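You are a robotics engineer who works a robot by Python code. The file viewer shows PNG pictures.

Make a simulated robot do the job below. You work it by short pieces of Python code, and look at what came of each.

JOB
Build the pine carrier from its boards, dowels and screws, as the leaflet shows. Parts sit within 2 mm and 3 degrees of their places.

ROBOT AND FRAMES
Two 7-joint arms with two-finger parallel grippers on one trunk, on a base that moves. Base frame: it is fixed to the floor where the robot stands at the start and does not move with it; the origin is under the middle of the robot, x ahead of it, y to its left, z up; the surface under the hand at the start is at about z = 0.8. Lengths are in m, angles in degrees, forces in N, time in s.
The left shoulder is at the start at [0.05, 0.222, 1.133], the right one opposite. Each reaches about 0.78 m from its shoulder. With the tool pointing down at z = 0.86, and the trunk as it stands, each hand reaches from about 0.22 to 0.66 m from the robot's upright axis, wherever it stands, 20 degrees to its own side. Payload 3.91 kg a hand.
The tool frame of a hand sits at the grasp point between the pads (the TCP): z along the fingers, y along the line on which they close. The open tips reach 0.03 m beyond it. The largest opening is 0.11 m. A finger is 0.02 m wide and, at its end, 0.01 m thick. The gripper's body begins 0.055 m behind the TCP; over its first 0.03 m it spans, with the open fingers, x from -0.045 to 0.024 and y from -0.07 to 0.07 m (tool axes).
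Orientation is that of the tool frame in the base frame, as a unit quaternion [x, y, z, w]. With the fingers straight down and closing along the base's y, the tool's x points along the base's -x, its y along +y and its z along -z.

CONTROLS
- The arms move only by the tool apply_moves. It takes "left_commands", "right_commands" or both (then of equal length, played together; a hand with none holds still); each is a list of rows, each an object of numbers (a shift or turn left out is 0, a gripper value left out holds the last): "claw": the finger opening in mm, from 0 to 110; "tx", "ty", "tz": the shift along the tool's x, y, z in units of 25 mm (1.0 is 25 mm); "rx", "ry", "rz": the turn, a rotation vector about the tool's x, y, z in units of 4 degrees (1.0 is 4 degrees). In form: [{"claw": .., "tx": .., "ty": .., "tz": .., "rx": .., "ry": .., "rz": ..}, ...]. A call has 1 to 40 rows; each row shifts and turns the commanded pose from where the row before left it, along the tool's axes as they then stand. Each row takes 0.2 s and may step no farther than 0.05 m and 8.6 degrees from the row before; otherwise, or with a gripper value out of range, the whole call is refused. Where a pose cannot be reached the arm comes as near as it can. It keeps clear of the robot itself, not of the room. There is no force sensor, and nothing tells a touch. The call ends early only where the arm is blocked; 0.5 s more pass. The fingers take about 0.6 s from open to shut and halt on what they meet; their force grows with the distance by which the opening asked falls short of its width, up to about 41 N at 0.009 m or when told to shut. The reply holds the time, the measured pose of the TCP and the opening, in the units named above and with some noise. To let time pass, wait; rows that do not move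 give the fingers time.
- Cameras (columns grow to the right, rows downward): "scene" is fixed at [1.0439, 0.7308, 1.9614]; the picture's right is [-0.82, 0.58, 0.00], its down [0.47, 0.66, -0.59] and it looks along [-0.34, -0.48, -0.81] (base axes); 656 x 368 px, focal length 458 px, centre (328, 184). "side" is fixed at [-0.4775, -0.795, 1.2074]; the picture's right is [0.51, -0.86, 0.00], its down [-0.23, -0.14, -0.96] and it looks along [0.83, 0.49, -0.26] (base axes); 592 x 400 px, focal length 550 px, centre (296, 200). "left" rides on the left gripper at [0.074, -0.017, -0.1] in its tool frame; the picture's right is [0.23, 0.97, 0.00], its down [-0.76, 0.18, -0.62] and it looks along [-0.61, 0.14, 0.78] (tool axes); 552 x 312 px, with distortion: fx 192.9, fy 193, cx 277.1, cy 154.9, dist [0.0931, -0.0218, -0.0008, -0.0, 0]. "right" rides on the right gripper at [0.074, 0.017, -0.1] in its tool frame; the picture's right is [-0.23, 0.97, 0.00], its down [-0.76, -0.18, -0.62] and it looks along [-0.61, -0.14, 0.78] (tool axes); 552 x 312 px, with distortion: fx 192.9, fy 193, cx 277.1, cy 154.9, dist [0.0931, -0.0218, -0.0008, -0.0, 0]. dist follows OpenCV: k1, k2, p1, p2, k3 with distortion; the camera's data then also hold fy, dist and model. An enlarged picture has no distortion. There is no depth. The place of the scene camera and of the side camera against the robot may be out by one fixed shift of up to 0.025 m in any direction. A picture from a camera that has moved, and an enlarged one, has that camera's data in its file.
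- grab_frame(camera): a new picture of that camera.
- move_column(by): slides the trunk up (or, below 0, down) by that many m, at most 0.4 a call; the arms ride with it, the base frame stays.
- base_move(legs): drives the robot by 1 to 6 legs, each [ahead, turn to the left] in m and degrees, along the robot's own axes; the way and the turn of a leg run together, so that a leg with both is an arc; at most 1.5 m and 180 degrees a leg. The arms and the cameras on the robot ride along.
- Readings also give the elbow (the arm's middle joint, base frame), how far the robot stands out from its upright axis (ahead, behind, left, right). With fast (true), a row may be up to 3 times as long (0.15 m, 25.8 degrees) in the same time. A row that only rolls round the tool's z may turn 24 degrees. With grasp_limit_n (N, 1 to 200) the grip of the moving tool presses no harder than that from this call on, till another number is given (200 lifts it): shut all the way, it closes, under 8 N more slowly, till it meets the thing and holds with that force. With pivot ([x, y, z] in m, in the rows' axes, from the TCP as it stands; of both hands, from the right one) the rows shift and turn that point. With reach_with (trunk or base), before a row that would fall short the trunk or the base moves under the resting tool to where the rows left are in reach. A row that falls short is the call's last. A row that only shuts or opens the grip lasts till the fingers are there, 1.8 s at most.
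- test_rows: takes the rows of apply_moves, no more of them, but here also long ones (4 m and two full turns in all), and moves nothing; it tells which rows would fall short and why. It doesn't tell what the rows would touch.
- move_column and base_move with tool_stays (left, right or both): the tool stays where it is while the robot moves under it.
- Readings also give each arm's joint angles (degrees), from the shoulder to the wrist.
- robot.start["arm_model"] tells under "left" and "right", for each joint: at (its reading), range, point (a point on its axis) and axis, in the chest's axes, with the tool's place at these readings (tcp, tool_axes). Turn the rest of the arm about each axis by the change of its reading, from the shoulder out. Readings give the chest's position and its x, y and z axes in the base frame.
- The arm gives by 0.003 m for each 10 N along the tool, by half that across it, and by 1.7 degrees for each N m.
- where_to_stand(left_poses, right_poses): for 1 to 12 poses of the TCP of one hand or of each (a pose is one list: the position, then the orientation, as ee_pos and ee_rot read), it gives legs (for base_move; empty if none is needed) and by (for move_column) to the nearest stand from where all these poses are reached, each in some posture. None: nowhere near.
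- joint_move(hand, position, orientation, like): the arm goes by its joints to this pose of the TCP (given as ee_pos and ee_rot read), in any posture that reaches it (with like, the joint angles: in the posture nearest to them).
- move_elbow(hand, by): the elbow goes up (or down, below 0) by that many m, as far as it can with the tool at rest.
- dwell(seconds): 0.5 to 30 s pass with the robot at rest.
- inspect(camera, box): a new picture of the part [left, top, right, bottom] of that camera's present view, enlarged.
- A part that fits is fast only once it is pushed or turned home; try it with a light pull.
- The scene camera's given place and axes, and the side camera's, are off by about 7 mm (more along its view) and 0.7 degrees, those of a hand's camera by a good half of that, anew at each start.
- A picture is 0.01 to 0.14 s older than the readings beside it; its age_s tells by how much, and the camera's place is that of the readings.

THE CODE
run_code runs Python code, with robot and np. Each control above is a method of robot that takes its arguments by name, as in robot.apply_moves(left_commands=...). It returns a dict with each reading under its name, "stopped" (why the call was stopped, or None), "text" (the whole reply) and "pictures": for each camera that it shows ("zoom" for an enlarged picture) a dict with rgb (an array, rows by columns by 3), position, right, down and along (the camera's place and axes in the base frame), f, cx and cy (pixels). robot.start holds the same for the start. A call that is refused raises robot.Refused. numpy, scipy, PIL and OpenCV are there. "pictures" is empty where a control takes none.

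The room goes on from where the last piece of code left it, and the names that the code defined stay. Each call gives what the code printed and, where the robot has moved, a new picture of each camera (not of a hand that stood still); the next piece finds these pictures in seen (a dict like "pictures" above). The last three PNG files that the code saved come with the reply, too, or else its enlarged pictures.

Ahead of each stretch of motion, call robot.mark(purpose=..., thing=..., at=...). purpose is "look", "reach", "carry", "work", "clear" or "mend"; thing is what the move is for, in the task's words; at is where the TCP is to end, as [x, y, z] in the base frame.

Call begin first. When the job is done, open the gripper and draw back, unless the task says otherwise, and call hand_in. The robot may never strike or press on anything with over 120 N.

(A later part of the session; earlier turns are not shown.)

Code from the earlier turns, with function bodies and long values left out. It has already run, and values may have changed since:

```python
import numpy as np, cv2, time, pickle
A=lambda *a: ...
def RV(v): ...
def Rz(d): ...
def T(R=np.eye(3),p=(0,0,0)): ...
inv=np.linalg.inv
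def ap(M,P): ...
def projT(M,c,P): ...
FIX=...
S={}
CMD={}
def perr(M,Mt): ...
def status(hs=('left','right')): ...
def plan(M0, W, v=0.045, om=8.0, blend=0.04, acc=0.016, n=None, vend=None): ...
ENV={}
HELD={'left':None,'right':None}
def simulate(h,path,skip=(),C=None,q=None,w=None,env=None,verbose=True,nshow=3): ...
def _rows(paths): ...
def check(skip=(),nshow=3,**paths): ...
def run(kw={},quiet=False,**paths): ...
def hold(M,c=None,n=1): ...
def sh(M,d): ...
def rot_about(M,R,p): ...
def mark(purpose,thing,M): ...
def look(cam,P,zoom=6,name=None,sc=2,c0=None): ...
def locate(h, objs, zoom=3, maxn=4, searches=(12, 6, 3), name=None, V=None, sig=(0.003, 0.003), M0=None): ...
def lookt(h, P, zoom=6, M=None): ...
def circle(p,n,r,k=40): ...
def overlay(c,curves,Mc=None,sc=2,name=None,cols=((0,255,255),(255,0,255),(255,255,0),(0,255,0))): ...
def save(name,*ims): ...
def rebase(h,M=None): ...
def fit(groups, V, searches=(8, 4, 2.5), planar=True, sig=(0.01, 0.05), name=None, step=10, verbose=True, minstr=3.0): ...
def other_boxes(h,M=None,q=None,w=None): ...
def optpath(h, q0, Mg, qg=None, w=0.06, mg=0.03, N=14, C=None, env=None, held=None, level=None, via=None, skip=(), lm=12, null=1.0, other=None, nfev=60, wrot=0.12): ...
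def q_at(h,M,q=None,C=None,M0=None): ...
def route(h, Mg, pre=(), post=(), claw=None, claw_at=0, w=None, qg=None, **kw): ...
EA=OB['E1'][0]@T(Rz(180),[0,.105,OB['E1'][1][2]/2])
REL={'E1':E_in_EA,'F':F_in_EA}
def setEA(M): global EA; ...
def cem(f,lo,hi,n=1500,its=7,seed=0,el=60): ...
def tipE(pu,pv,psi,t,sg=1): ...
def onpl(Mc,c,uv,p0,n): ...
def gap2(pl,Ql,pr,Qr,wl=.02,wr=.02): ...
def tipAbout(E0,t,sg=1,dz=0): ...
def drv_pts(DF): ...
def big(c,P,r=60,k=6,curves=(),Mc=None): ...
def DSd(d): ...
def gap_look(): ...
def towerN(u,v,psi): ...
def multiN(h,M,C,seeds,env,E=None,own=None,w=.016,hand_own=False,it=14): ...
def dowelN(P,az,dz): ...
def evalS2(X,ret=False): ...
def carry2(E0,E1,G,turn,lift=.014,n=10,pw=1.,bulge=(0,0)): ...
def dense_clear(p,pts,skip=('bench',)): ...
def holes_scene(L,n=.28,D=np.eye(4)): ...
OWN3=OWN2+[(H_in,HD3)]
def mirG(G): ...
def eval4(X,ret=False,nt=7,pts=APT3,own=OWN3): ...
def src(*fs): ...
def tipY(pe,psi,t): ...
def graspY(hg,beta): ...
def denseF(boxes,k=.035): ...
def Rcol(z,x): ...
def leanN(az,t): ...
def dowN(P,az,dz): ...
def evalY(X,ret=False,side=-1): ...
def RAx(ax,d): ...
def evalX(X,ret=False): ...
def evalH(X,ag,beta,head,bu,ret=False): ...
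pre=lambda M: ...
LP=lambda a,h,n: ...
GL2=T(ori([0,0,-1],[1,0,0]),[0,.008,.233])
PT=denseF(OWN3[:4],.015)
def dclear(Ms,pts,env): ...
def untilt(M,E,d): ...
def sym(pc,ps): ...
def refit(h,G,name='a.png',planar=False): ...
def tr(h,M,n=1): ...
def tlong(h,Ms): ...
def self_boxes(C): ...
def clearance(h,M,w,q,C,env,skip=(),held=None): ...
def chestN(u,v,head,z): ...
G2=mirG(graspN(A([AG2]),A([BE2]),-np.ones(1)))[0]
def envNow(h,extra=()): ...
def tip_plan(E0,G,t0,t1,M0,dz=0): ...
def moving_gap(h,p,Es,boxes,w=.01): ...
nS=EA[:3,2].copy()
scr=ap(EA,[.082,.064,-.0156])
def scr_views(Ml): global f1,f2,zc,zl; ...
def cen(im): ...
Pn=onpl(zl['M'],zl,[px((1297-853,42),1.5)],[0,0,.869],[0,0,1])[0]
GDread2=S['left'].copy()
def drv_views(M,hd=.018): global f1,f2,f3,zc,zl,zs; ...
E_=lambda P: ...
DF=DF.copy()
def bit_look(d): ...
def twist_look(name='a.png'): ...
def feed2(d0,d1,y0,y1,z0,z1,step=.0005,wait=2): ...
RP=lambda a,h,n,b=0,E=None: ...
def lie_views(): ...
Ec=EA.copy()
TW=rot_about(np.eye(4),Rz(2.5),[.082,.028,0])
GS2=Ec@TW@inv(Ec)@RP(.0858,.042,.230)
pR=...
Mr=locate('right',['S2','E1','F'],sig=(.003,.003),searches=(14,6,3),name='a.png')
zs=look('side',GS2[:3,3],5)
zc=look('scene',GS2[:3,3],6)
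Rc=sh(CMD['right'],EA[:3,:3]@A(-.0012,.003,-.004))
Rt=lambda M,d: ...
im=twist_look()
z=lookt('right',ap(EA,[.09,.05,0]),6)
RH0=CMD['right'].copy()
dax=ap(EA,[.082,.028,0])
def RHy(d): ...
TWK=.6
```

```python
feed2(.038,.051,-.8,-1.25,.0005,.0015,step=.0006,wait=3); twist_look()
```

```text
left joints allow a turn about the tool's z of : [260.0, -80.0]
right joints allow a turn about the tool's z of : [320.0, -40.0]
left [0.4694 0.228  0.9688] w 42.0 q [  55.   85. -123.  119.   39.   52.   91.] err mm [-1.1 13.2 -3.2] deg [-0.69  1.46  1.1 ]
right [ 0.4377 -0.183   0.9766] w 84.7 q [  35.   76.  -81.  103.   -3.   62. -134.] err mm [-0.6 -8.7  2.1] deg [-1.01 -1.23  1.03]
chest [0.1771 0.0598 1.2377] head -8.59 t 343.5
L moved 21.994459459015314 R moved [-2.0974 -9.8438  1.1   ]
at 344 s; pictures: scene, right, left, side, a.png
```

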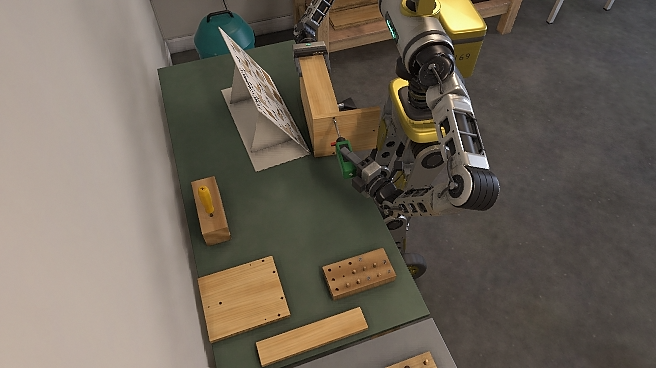

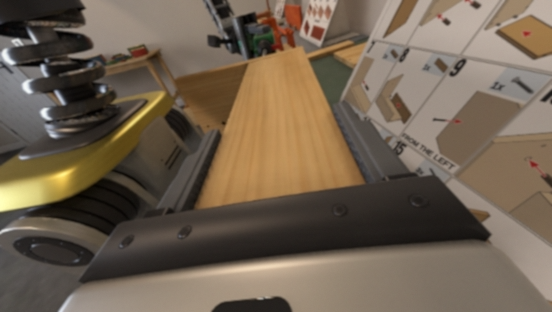

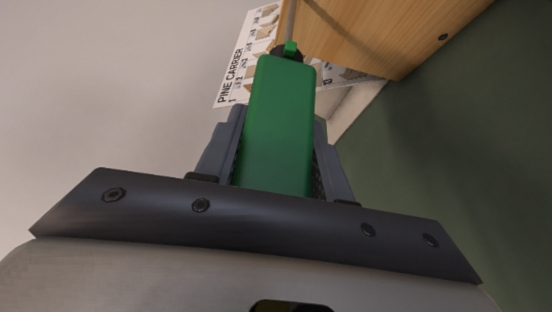

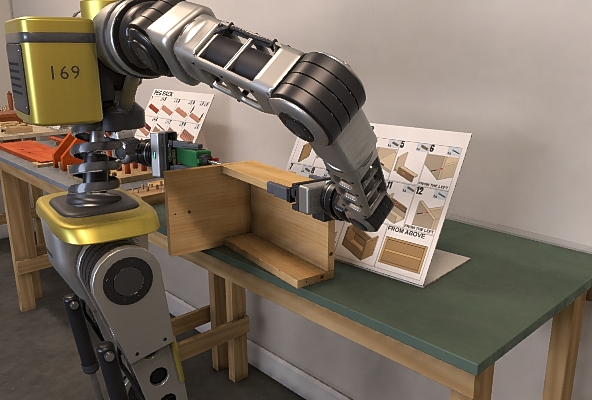

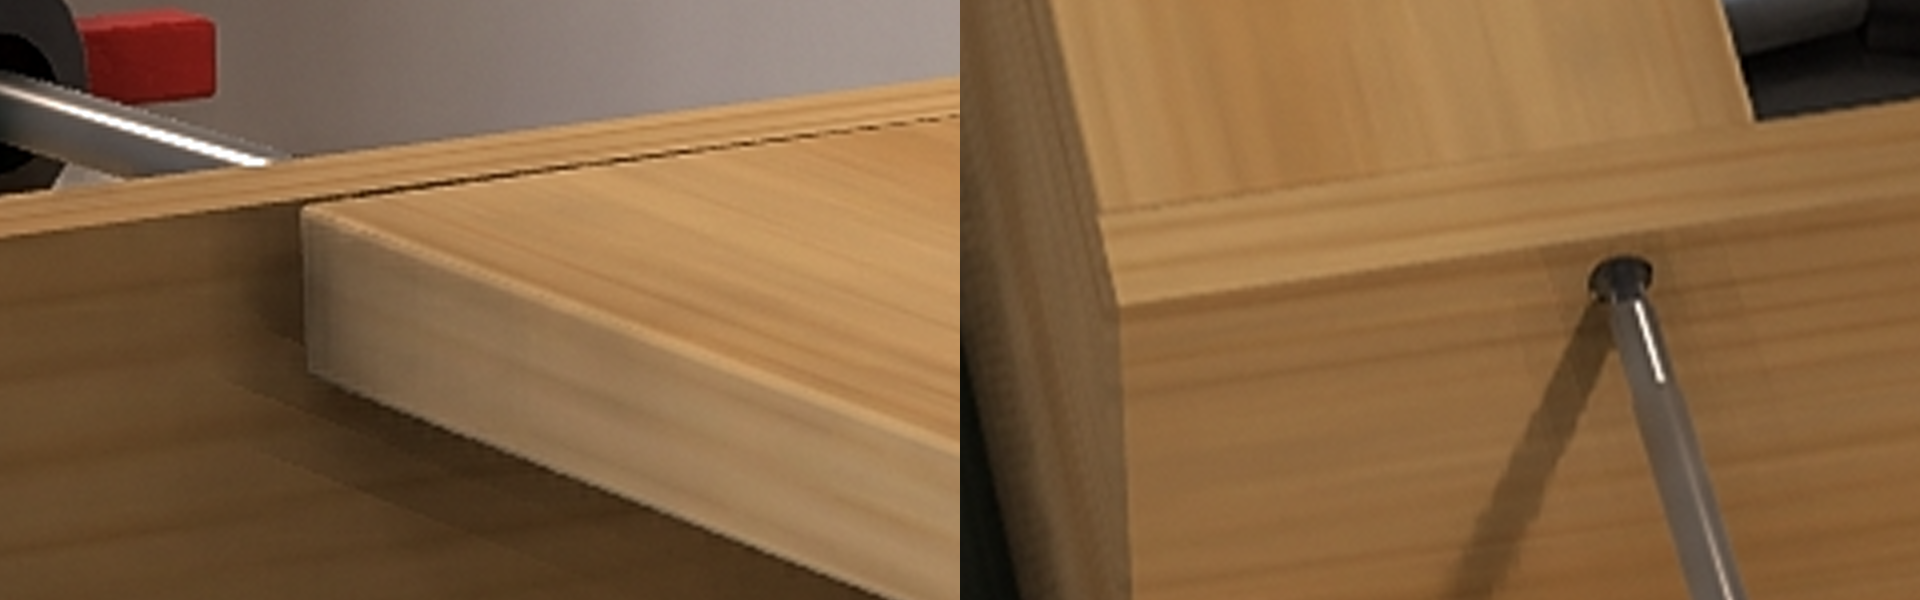

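```python
feed2(.051,.055,-1.25,-1.7,.0015,.0015,step=.001,wait=2); im=twist_look()
zc=look('scene',scr+nS*.01,6); save('a.png',im,big(zc,scr+nS*.011,30,12)[0])
```

```text
left joints allow a turn about the tool's z of : [260.0, -80.0]
right joints allow a turn about the tool's z of : [320.0, -40.0]
left [0.4677 0.2268 0.9693] w 42.0 q [  55.   85. -123.  119.   40.   52.   90.] err mm [-2.3 15.9 -2.7] deg [-0.77  1.43  1.58]
right [ 0.4381 -0.1858  0.9749] w 84.7 q [  35.   76.  -81.  103.   -3.   62. -134.] err mm [ -0.3 -11.5   0.3] deg [-1.07 -1.26  1.48]
chest [0.1781 0.0584 1.2383] head -8.59 t 344.8
L moved 23.452188936323882 R moved [ -1.7194 -12.6469  -0.6   ]
at 345 s; pictures: scene, right, side, a.png
```

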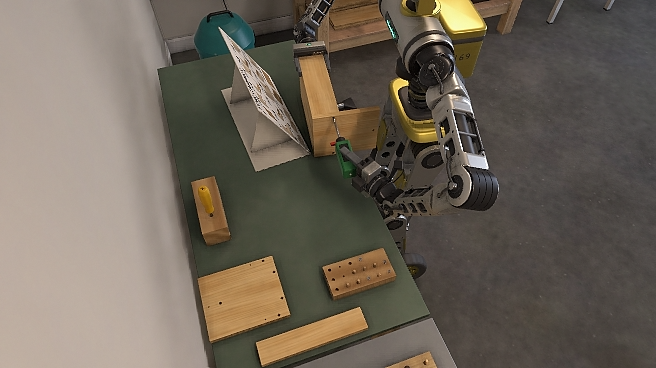

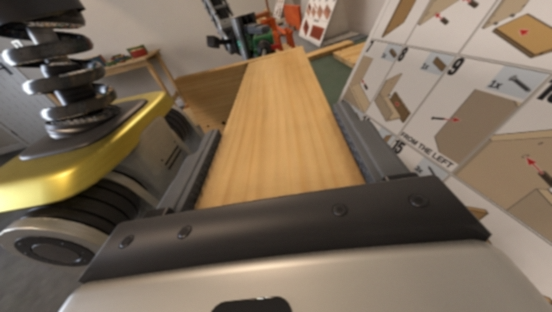

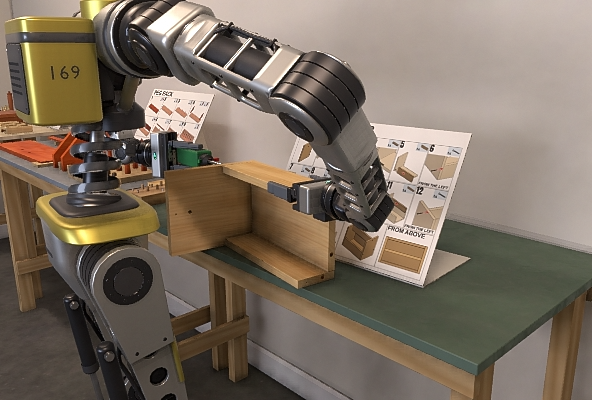

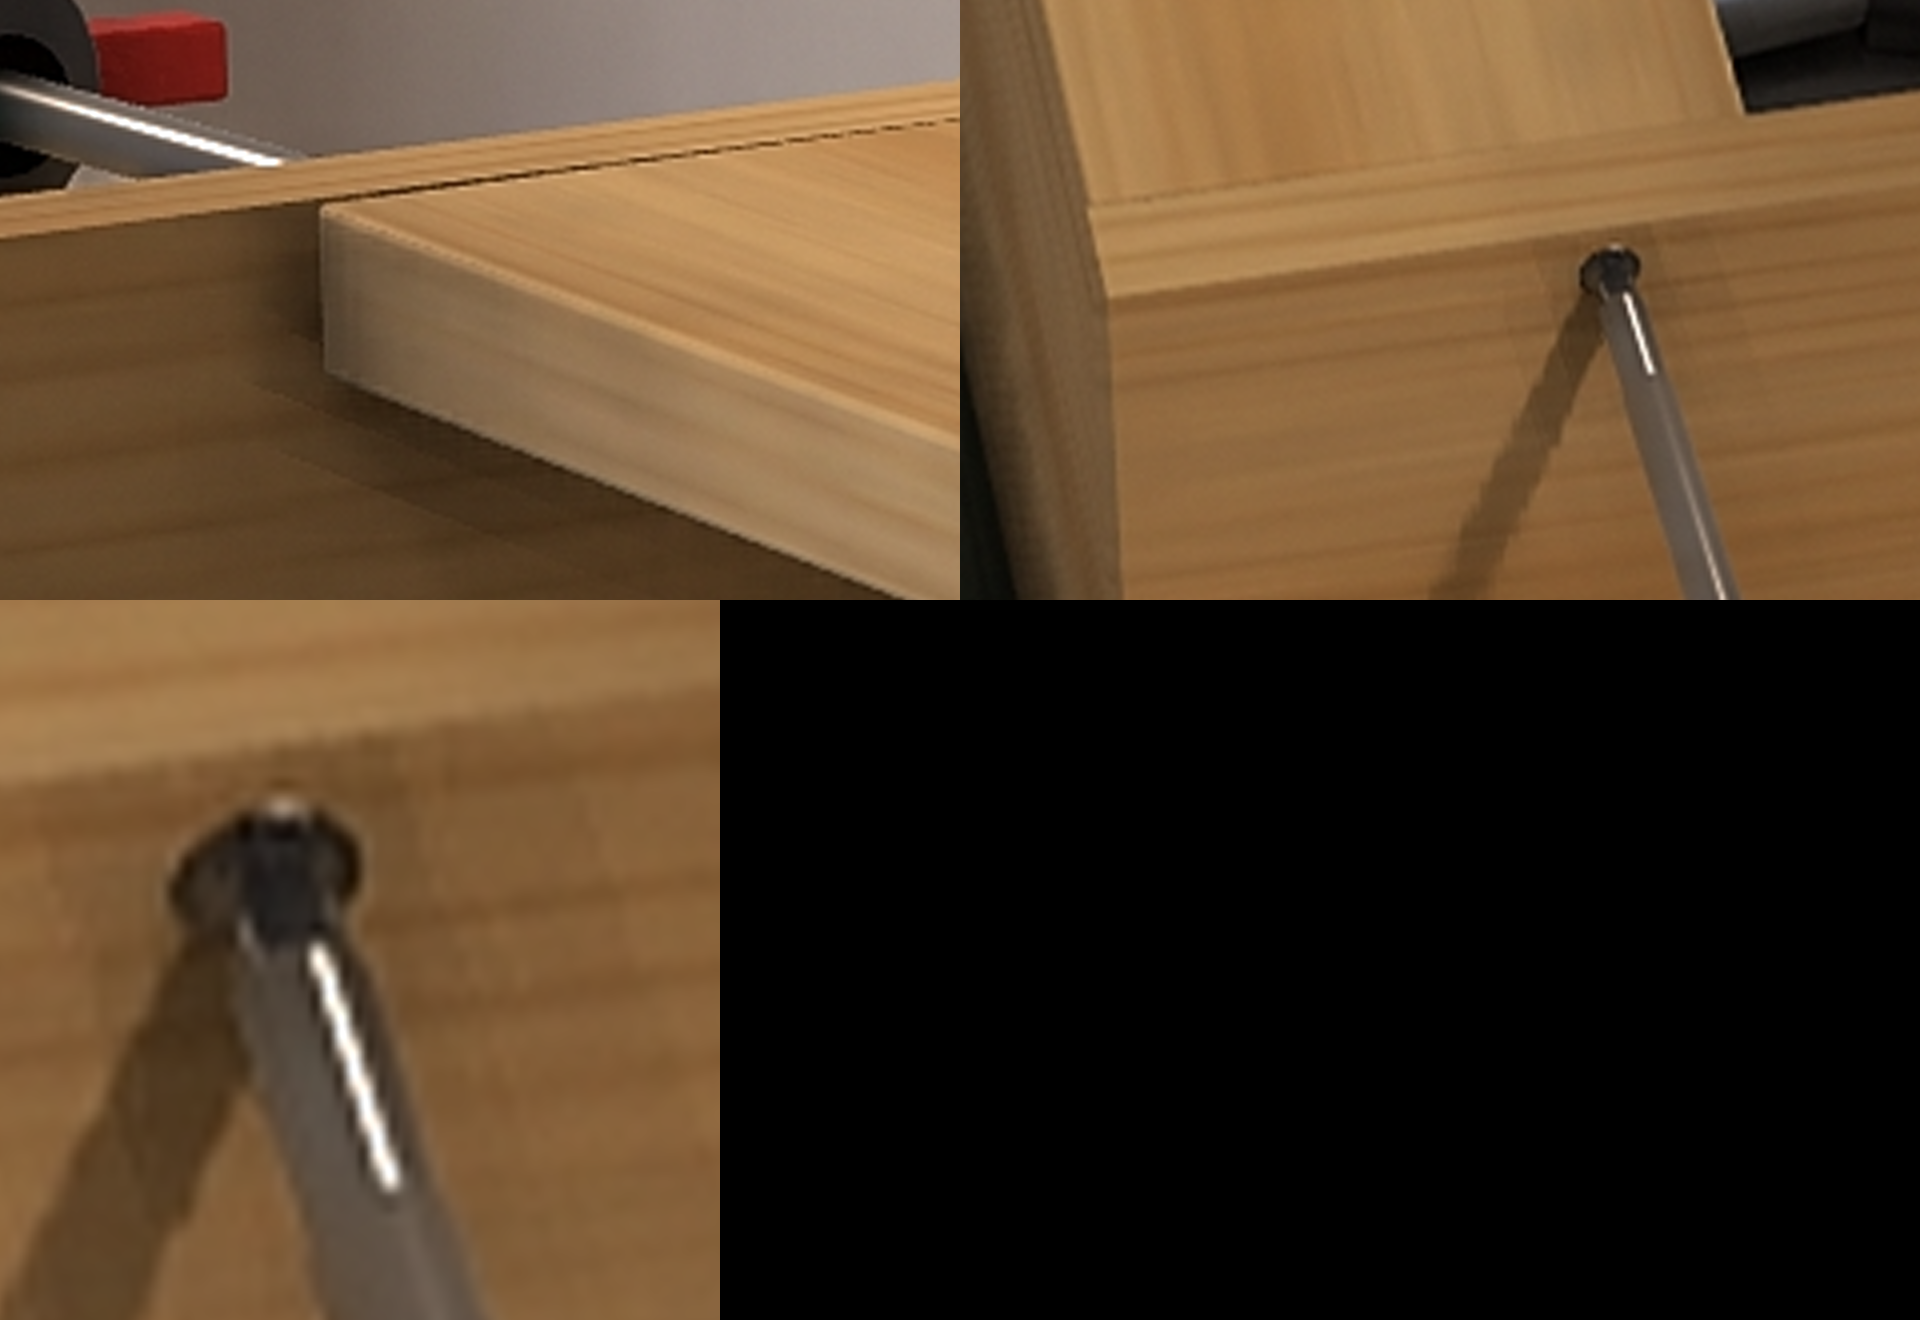

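```python
Gs=inv(EA)@RH0; print(Gs.round(3)); setEA(EA)
E0b=tipAbout(EA,-90,-1); print(E0b.round(3))
pR=tip_plan(E0b,Gs,90,0,RH0); simulate('right',pR,skip=tuple(REL),nshow=5)
R_,n_=_rows({'right':plan(CMD['right'],[RH0])+pR}); print(robot.test_rows(**R_)['text'][:500])
```

```text
[[ 1.    -0.005  0.     0.085]
 [-0.005 -1.    -0.     0.045]
 [-0.     0.    -1.     0.226]
 [ 0.     0.     0.     1.   ]]
[[ 0.148 -0.989  0.004  0.531]
 [ 0.989  0.148 -0.004  0.148]
 [ 0.003  0.004  1.     0.816]
 [ 0.     0.     0.     1.   ]]
right 25 rows; ik err 24.6 mm; limit margin (0, 2, 21); q end [ 93. -23. -94.  76. -86.  83.   8.] clear [(92, 'tip', 'scr', 14), (108, 'body', 'sheet', 0), (117, 'body', 'chest', 18), (118, 'body', 'torso', 20), (124, 'box', 'bench', 0)]
right hand would fall short: row 24, 25 (row 24: joint 2 at its end (1 is at the shoulder); short by 0.007 m and 1.0 degrees; no clear posture reaches the last pose from here; it does with the tool turned by [14.0, 5.0, 0.0] degrees about the base axes; with reach_with the robot looks for a place from which the rows are in reach)
at 345 s; pictures: scene, side
```

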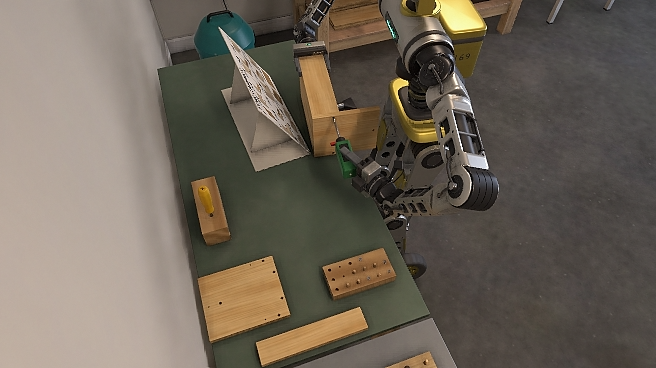

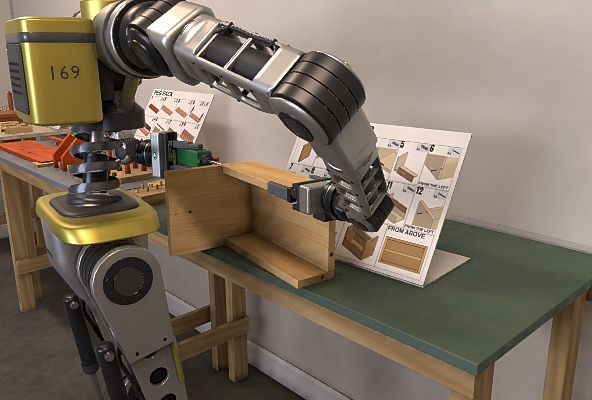

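```python
ENV.pop('scr',None); HELD['left']=drv_pts(DF)
Lb=sh(DSd(-.005),[0,0,.0005]); U=sh(GDread2,[0,-.0005,.083]); P1=sh(U,[-.06,.025,.014])
WL=optpath('left',q_at('left',Lb),P1,[108,31,-117,81,83,-61,63],w=.042,mg=.035,lm=20,other=other_boxes('left'))
pL=[(sh(DSd(d),[0,0,.001]),None) for d in (.05,.043,.036,.029,.021)]; pL+=plan(pL[-1][0],[Lb]+WL+[sh(U,[0,0,.008]),U],blend=.012,acc=.014,vend=.006)
pR=[(RHy(y),None) for y in (-1.4,-1,-.6,-.25,0)]
check(left=pL,right=pR,nshow=4,skip=(('held','E1'),('held','S2')))
Q,_=simulate('left',pL,verbose=False)
for (m,c),q in list(zip(pL,Q))[4::2]: print(m[:3,3].round(3),ap(m@DF,[0,0,0]).round(3),np.degrees(q).round(),clearance('left',m,.042,q,S['C'],ENV,(),HELD['left'])[0])
```

```text
optpath left costs [0.024] len 0.41 q end [ 105.   30. -113.   77.   81.  -63.   61.]
left 25 rows; ik err 0.0 mm; limit margin (24, 4, 0); q end [  98.   16. -112.   51.   89.  -60.   47.] clear [(19, 'held', 'holder', 24), (26, 'held', 'yellow', 20), (35, 'held', 'sheet', 9), (40, 'wrist', 'pins', 7)]
right 5 rows; ik err 0.0 mm; limit margin (37, 7, 0); q end [  35.   75.  -81.  104.   -3.   61. -135.] clear [(-3, 'tip', 'S2', 4), (0, 'finger', 'F', 0), (105, 'box', 'S1', 1), (106, 'body', 'sheet', 4)]
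arm gap (0.329, 'tip', 'tip', 0)
test_rows: every row is in reach 
[0.475 0.245 0.971] [0.455 0.071 0.972] [  57.   87. -122.  117.   35.   53.   95.] (0.0031, 'held', 'E1')
[0.495 0.271 0.962] [0.477 0.097 0.963] [  57.   86. -122.  109.   34.   59.   99.] (0.032, 'held', 'E1')
[0.573 0.253 0.938] [0.566 0.079 0.926] [  59.   75. -118.   99.   43.   55.   93.] (0.0468, 'wrist', 'pins')
[0.636 0.224 0.949] [0.648 0.058 0.894] [  65.   73. -113.  104.   49.   31.   87.] (0.0598, 'held', 'sheet')
[0.682 0.202 0.973] [0.702 0.058 0.877] [  72.   71. -106.  109.   54.    4.   82.] (0.0642, 'held', 'plate')
[0.724 0.185 1.   ] [0.744 0.072 0.868] [  88.   62. -111.  107.   61.  -18.   80.] (0.0669, 'held', 'plate')
[0.762 0.171 1.029] [0.777 0.097 0.871] [  99.   51. -114.   99.   72.  -36.   73.] (0.0684, 'held', 'holder')
[0.795 0.158 1.057] [0.803 0.128 0.885] [ 104.   38. -114.   88.   80.  -52.   66.] (0.0446, 'held', 'holder')
[0.827 0.145 1.075] [0.831 0.145 0.9  ] [ 105.   27. -115.   73.   84.  -61.   59.] (0.0262, 'held', 'yellow')
[0.864 0.129 1.072] [0.869 0.129 0.897] [ 101.   19. -113.   57.   88.  -61.   50.] (0.0277, 'held', 'holder')
[0.875 0.124 1.063] [0.88  0.125 0.888] [  98.   16. -112.   51.   89.  -60.   47.] (0.0186, 'held', 'holder')
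at 345 s; pictures: scene, side
```

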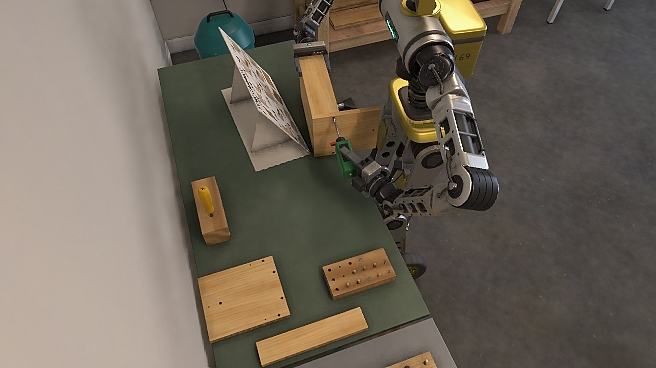

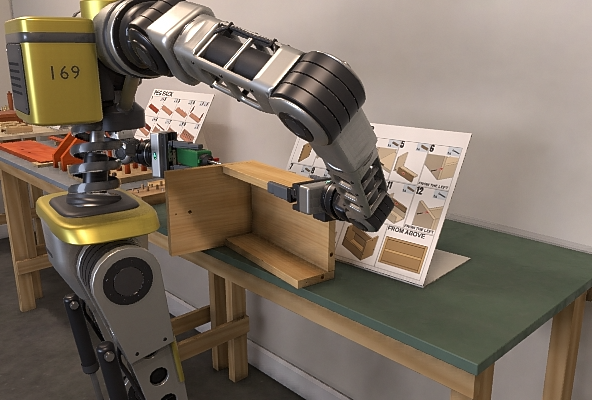

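```python
Ec=EA.copy(); Rr_=sh(RH0,nS*.002); pR=[(sh(RHy(y),nS*d),None) for y,d in ((-1.4,0),(-1,0),(-.6,.001),(-.25,.002),(0,.002))]+hold(Rr_,None,1)+hold(Rr_,106,2)
GF=Ec@G2
pR+=plan(Rr_,[RP(.075,.044,.237),RP(.045,.044,.240,-1),RP(.025,.02,.240,-3),(sh(GF,nS*.004),45)],blend=.008,v=.018,acc=.008,vend=.006)
check(left=pL,right=pR,nshow=4,skip=(('held','E1'),('held','S2')))
for m,c in pR[6:]: print((ap(inv(Ec),m[:3,3])*1e3).round(1),c)
mark('carry','driver',U); run(left=pL,right=pR)
print(perr(S['left'],GDread2))
Dn=S['left']@DF; zc=look('scene',[.879,.124,.885],6); zs=look('side',[.879,.124,.9],6)
cv=[circle([.8786,.1236,.869],[0,0,1],.005,12),ap(Dn,[[0,0,-s] for s in (0,.02,.04)])]
V=lie_views(); D=fit([list(REL)],V,planar=False,searches=(12,6,3))[0]; setEA(D@EA); print(perr(EA,Ec))
z2=look('scene',scr,6)
save('a.png',np.hstack([big(zc,[.879,.124,.885],50,8,cv)[0],big(z2,ap(EA,[.082,.064,-.0156]),40,10)[0]]))
```

```text
left 25 rows; ik err 0.0 mm; limit margin (24, 4, 0); q end [  98.   16. -112.   51.   89.  -60.   47.] clear [(19, 'held', 'holder', 24), (26, 'held', 'yellow', 20), (35, 'held', 'sheet', 9), (40, 'wrist', 'pins', 7)]
right 15 rows; ik err 0.0 mm; limit margin (33, 7, 14); q end [  33.   59.  -81.   78.   -1.   75. -139.] clear [(-3, 'tip', 'S2', 4), (0, 'finger', 'F', 0), (3, 'tip', 'F', 12), (3, 'body', 'F', 6)]
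arm gap (0.329, 'tip', 'tip', 0)
test_rows: every row is in reach 
[ 84.8  45.  228. ] 106
[ 84.8  45.  228. ] None
[ 79.2  44.5 233. ] None
[ 65.3  44.  238. ] None
[ 48.5  43.4 239.6] None
[ 35.7  32.9 240. ] None
[ 24.9  19.9 239.7] 45
[ 18.2  11.7 238.1] None
[ 15.    8.  237.3] None
left joints allow a turn about the tool's z of : [220.0, -120.0]
right joints allow a turn about the tool's z of : [330.0, -40.0]
left [0.8735 0.1247 1.0634] w 42.0 q [ 100.   16. -114.   52.   90.  -60.   48.] err mm [-2.   0.6  0.8] deg [-0.12 -0.13  0.09]
right [ 0.4749 -0.1913  0.9044] w 44.8 q [  34.   59.  -82.   79.   -1.   74. -139.] err mm [ 1.8 -0.6  0.1] deg [-0.64 -0.    0.15]
chest [0.1766 0.0574 1.2355] head -8.59 t 350.2
(array([-1.9916,  0.0597, 83.8   ]), array([-0.1218, -0.1296,  0.0865]))
fit ['E1', 'F', 'S1', 'S2'] moved mm [-2.51 -4.82  0.19] deg [-0.12  0.08  0.12] n 351 sd [0.1 0.1 0.  0.4 0.4 0.6]
   med px 0.27, share within 1 px 0.86
(array([-2.7179, -4.6797, -0.0875]), array([-0.1153,  0.0757,  0.1236]))
at 350 s; pictures: scene, right, left, side, a.png
```

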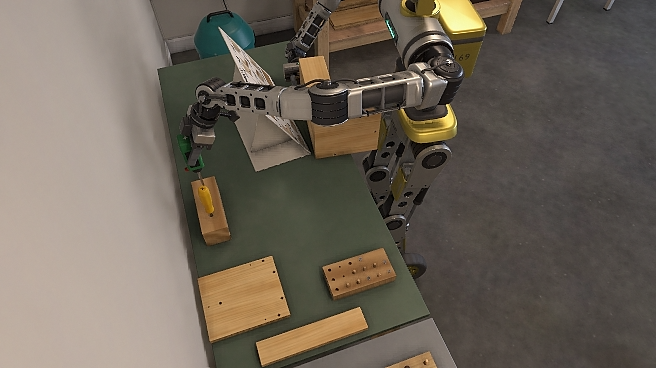

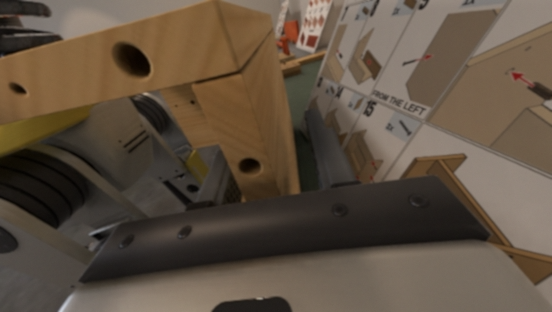

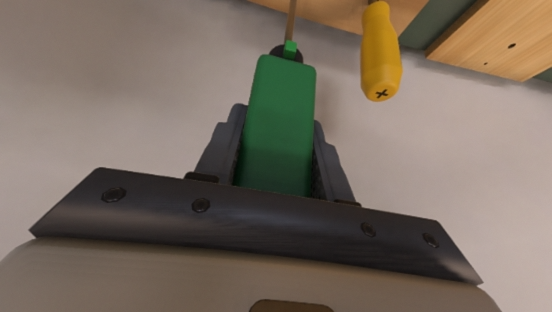

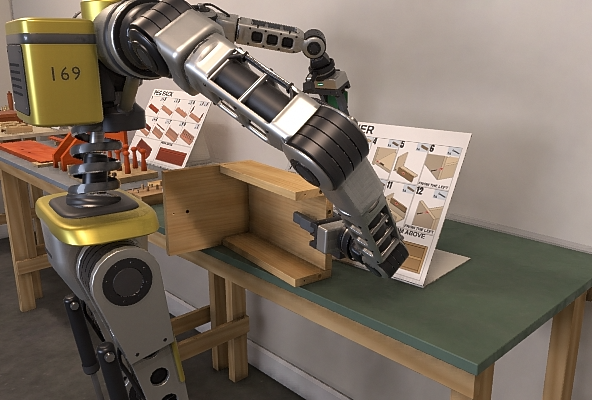

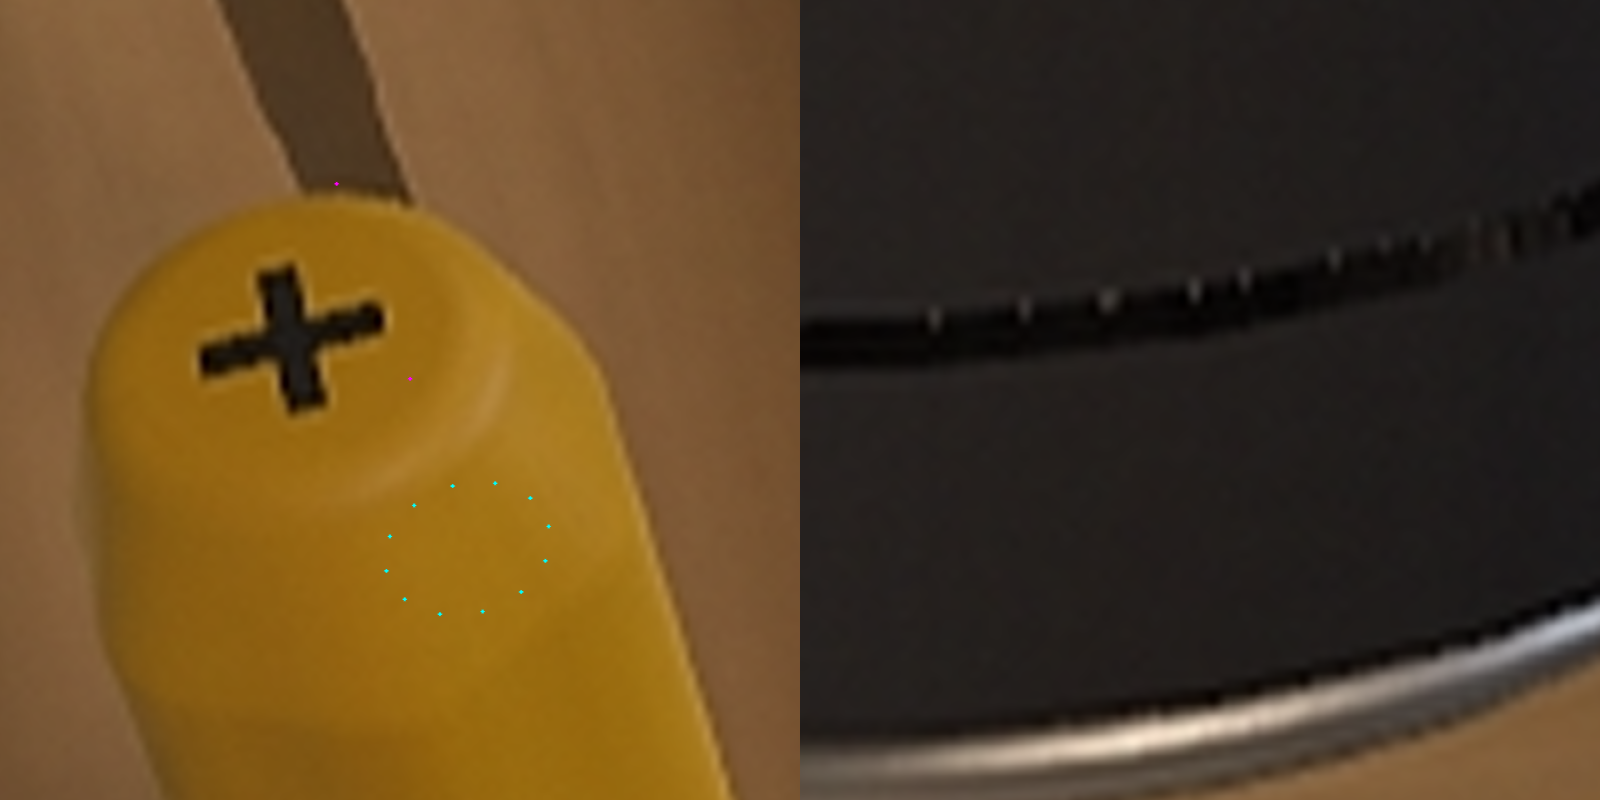

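```python
envY={k:v for k,v in ENV.items() if k not in ('H',)+tuple(REL)}; envY['driver']=FIX['driver']; envF=dict(envY); envF['H']=ENV['H']
for ag,beta in ((-.015,-5),(-.005,3),(.01,8)):
    x,s=cem(lambda X:evalH(X,ag,beta,-8.6,.177),[.58,.03,230,60,.10,0,-50],[.72,.16,290,200,.22,.1,50],n=300,its=7,el=30)
    print(ag,beta,x.round(3),round(s*1e3,1)); evalH(x[None],ag,beta,-8.6,.177,True)
```

```text
-0.015 -5 [  0.644   0.061 283.634 112.402   0.127   0.     13.435] 12.5
{'Rd': 12, 'Rm': 12, 'sup': 50, 'dow': 19, 'hin': 18, 'pp': 12} {'R': [93, -16, -94, 60, -82, 83, -37], 'dow': [10, 53, -60, 131, 28, -55, 9], 'hin': [58, 69, -128, 125, 54, 42, 161], 'pp': [96, 35, -91, 137, 95, -88, 137]}
-0.005 3 [  0.628   0.067 289.182 124.925   0.109   0.1    26.386] 10.1
{'Rd': 10, 'Rm': 10, 'sup': 30, 'dow': 16, 'hin': 27, 'pp': 10} {'R': [95, -17, -96, 65, -85, 88, -36], 'dow': [2, 47, -60, 135, 10, -63, 26], 'hin': [46, 65, -123, 125, 64, 45, 145], 'pp': [98, 30, -91, 138, 96, -87, 162]}
0.01 8 [  0.624   0.059 287.525 125.182   0.175   0.07  -50.   ] 9.9
{'Rd': 10, 'Rm': 12, 'sup': 27, 'dow': 16, 'hin': 10, 'pp': 10} {'R': [96, -16, -97, 67, -86, 91, -34], 'dow': [2, 46, -60, 135, 9, -64, 26], 'hin': [53, 74, -123, 138, 65, 36, 145], 'pp': [95, 30, -89, 138, 95, -89, 85]}
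at 350 s; pictures: none, as the robot has not moved
```

```python
Mr=locate('right',['F','S1','E1'],sig=(.003,.003),searches=(14,6,3)); print(ap(inv(EA),Mr[:3,3])*1e3,perr(Mr,EA@G2)); rebase('right')
U2=sh(CMD['left'],[.0018,0,0]); Dn_=sh(U2,[0,0,-.0828])
pL=plan(CMD['left'],[sh(U2,[0,0,-.008]),sh(U2,[0,0,-.026])],v=.008,acc=.005,blend=.003,vend=.008); pL+=plan(pL[-1][0],[Dn_],v=.018,acc=.012,vend=.005)
pR=plan(CMD['right'],[EA@G2],v=.003,acc=.003)+hold(EA@G2,24)
run(left=pL,right=pR); print(perr(S['left'],GDread2))
Mr=locate('right',['F','S1','E1'],sig=(.003,.003),searches=(14,6,3)); print(ap(inv(EA),Mr[:3,3])*1e3,perr(Mr,EA@G2))
zl=lookt('left',[.88,.124,.9],3); print(onpl(zl['M'],zl,projT(zl['M'],zl,Pn),[0,0,.869],[0,0,1])); save('a.png',overlay(zl,[circle(Pn,[0,0,1],.005,12)]))
```

```text
locate right seen-read mm [ 0.27 -2.33  0.16] deg [-0.03 -0.    0.06] n 261 med 0.32 sd [0.02 0.06 0.03 0.49 0.54 0.2 ]
[ 14.9063   4.002  234.8581] (array([ 3.7292, -2.1172, -0.1161]), array([-0.552 , -0.0796,  0.0905]))
left joints allow a turn about the tool's z of : [220.0, -120.0]
right joints allow a turn about the tool's z of : [330.0, -40.0]
left [0.8739 0.1248 0.9791] w 42.0 q [  91.   14. -116.   47.   87.  -52.   49.] err mm [-3.4  0.7 -0.7] deg [-0.13  0.09 -0.03]
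right [ 0.471  -0.1883  0.906 ] w 23.9 q [  33.   60.  -82.   80.   -0.   74. -140.] err mm [-0.4  3.2  1.3] deg [-0.17 -0.26 -0.45]
chest [0.177  0.058  1.2372] head -8.60 t 352.4
(array([-1.6067,  0.1686, -0.5   ]), array([-0.1256,  0.0947, -0.0308]))
locate right seen-read mm [-0.41 -1.66 -0.47] deg [-0.01 -0.13  0.07] n 145 med 0.11 sd [0.03 0.06 0.04 0.5  0.75 0.22]
[ 15.85     9.0219 231.9222] (array([-0.8055,  1.5159,  0.8565]), array([-0.1707, -0.3895, -0.3817]))
[[0.8786 0.1246 0.869 ]]
at 352 s; pictures: scene, right, left, side, a.png
```

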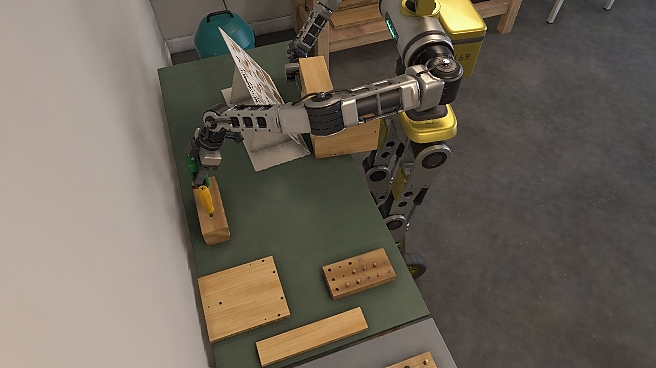

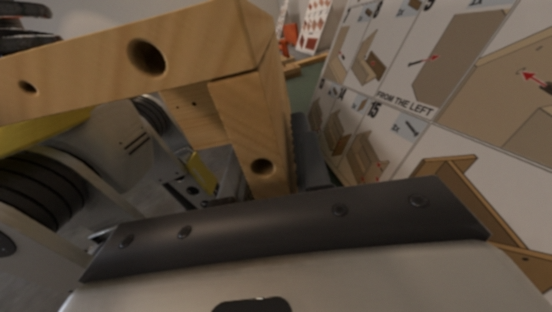

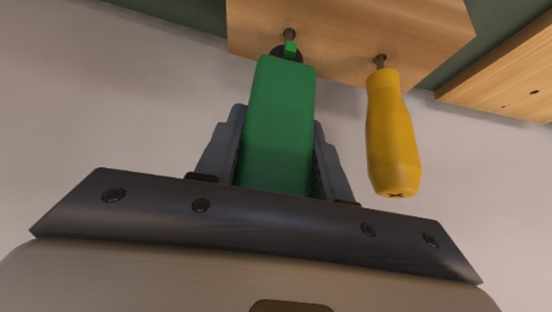

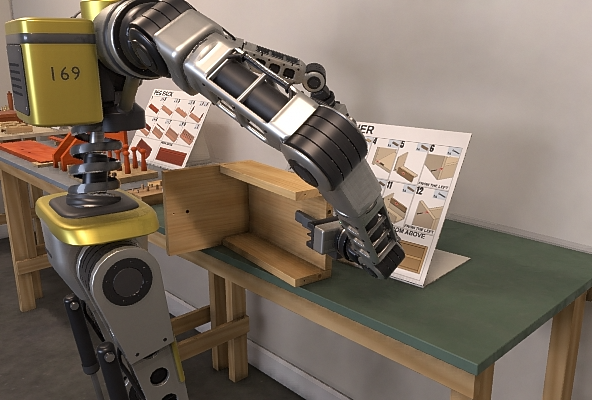

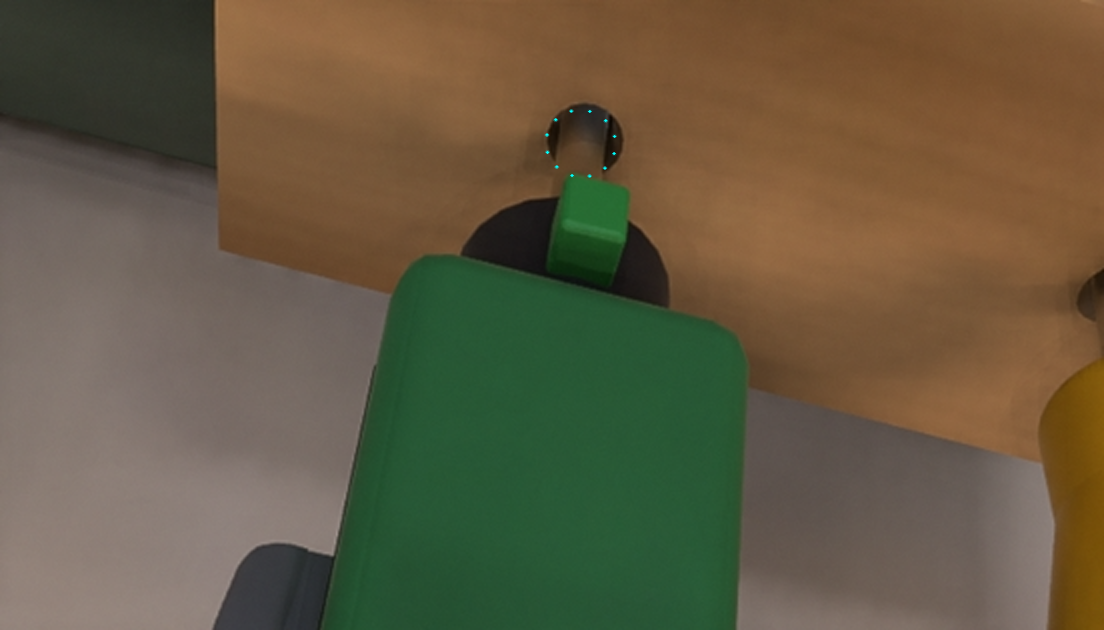

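```python
def upright_of(E):
    p=ap(E,[-.09,0,-.0156]); psi=np.degrees(np.arctan2(E[1,1],E[0,1]))+90; return tipE(p[0],p[1],psi,0,-1),(p[0],p[1],psi%360)
E0,pp=upright_of(EA); print(pp,perr(tipAbout(E0,90,-1),EA))
Gr=inv(tipAbout(E0,90,-1))@Mr; rebase('right'); ENV['driver']=FIX['driver']; HELD['left']=None
Lo=sh(CMD['left'],[-.0015,0,0]); LSB=sh(E0@GL2,[.06,.22,.10])
WL=route('left',LSB,pre=[Lo@T(p=[0,0,-.09])],claw=45,claw_at=3,qg=[100,60,-90,120,95,-95,0],other={},mg=.04)
pL=hold(Lo,62,2)+plan(Lo,WL,blend=.02)
pR=hold(CMD['right'],0,5)+tip_plan(E0,Gr,90,0,CMD['right']); pR[-1]=(sh(pR[-1][0],[0,0,-.0005]),None)
HELD['right']=ap(inv(Gr),denseF(OWN3[:4],.06)); sk=tuple(REL)+(('held','bench'),('tip','driver'))
check(left=pL,right=pR,skip=sk,nshow=4); QL,_=simulate('left',pL,verbose=False); QR,_=simulate('right',pR,verbose=False); print(gap2(pL,QL,pR,QR,.06,.016))
cl=dclear([m for m,_ in pR],ap(inv(Gr),PT),{k:v for k,v in envNow('right').items() if 'other' not in k}); print(cl)
```

```text
(np.float64(0.5149906448154704), np.float64(0.053794090885673565), np.float64(261.63907184567825)) (array([-0.4592,  0.1446, -0.0315]), array([-0.0921, -0.2924,  0.0001]))
optpath left costs [0.019] len 0.36 q end [ 130.   79. -114.  115.  103. -101.  -54.]
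left 19 rows; ik err 0.0 mm; limit margin (14, 6, 18); q end [ 130.   79. -114.  115.  103. -101.  -54.] clear [(6, 'body', 'driver', 0), (11, 'finger', 'driver', 2), (18, 'finger', 'yellow', 0), (25, 'tip', 'yellow', 3)]
right 30 rows; ik err 0.0 mm; limit margin (11, 2, 29); q end [ 107.  -12. -105.   87.  -73.   68.    4.] clear [(13, 'held', 'sheet', 9), (14, 'held', 'plate', 0), (20, 'held', 'torso', 16), (37, 'wrist', 'bench', 0)]
arm gap (0.074, 'box', 'cam', 29)
test_rows: every row is in reach 
(0.074, 'box', 'cam', 29)
[(13, 'plate'), (13, 'sheet'), (20, 'torso'), (54, 'gusset')]
at 352 s; pictures: scene, side
```

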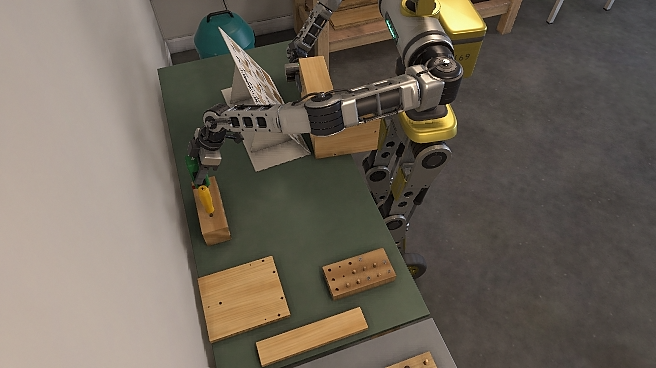

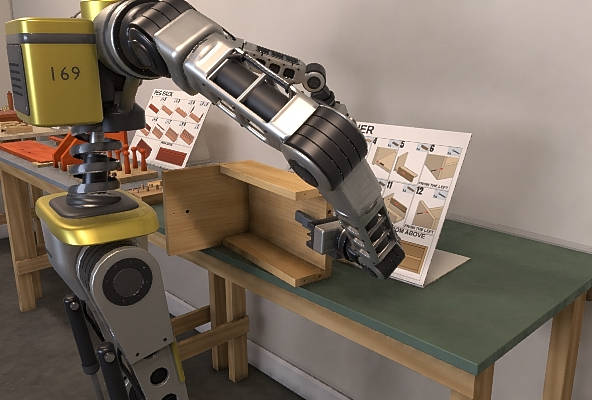

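```python
mark('work','End A with floor and sides',pR[-1][0]); run(left=pL,right=pR)
setEA(E0); refit('right',inv(E0)@S['right'],planar=True); print(perr(EA,E0))
```

```text
left joints allow a turn about the tool's z of : [110.0, -220.0]
right joints allow a turn about the tool's z of : [160.0, -170.0]
left [0.5778 0.3667 1.1478] w 44.7 q [ 130.   80. -113.  115.  103. -102.  -55.] err mm [-2.4  2.7 -0.6] deg [-0.15 -0.17 -0.07]
right [0.5226 0.1614 1.0507] w 15.6 q [ 108.  -12. -105.   87.  -71.   68.    3.] err mm [0.6 1.8 3.8] deg [-0.32  0.31  0.45]
chest [0.1767 0.0579 1.2351] head -8.59 t 358.7
fit ['E1', 'F', 'S1', 'S2'] moved mm [ 1.18 -0.57  0.01] deg [0.   0.   0.48] n 421 sd [0.  0.1 0.  0.  0.  0.4]
   med px 0.75, share within 1 px 0.65
   End A centre [0.4253 0.1571 0.8154] a [0.137 0.991 0.   ] n [ 0. -0.  1.] psi -97.88
corners [[0.517, 0.0535, 0.7998], [0.5417, 0.2318, 0.7998], [0.3932, 0.0707, 0.7998], [0.4178, 0.249, 0.7998]]
(array([ 1.2375, -0.1648,  0.0141]), array([0.    , 0.0001, 0.4802]))
at 359 s; pictures: scene, right, left, side, a.png
```

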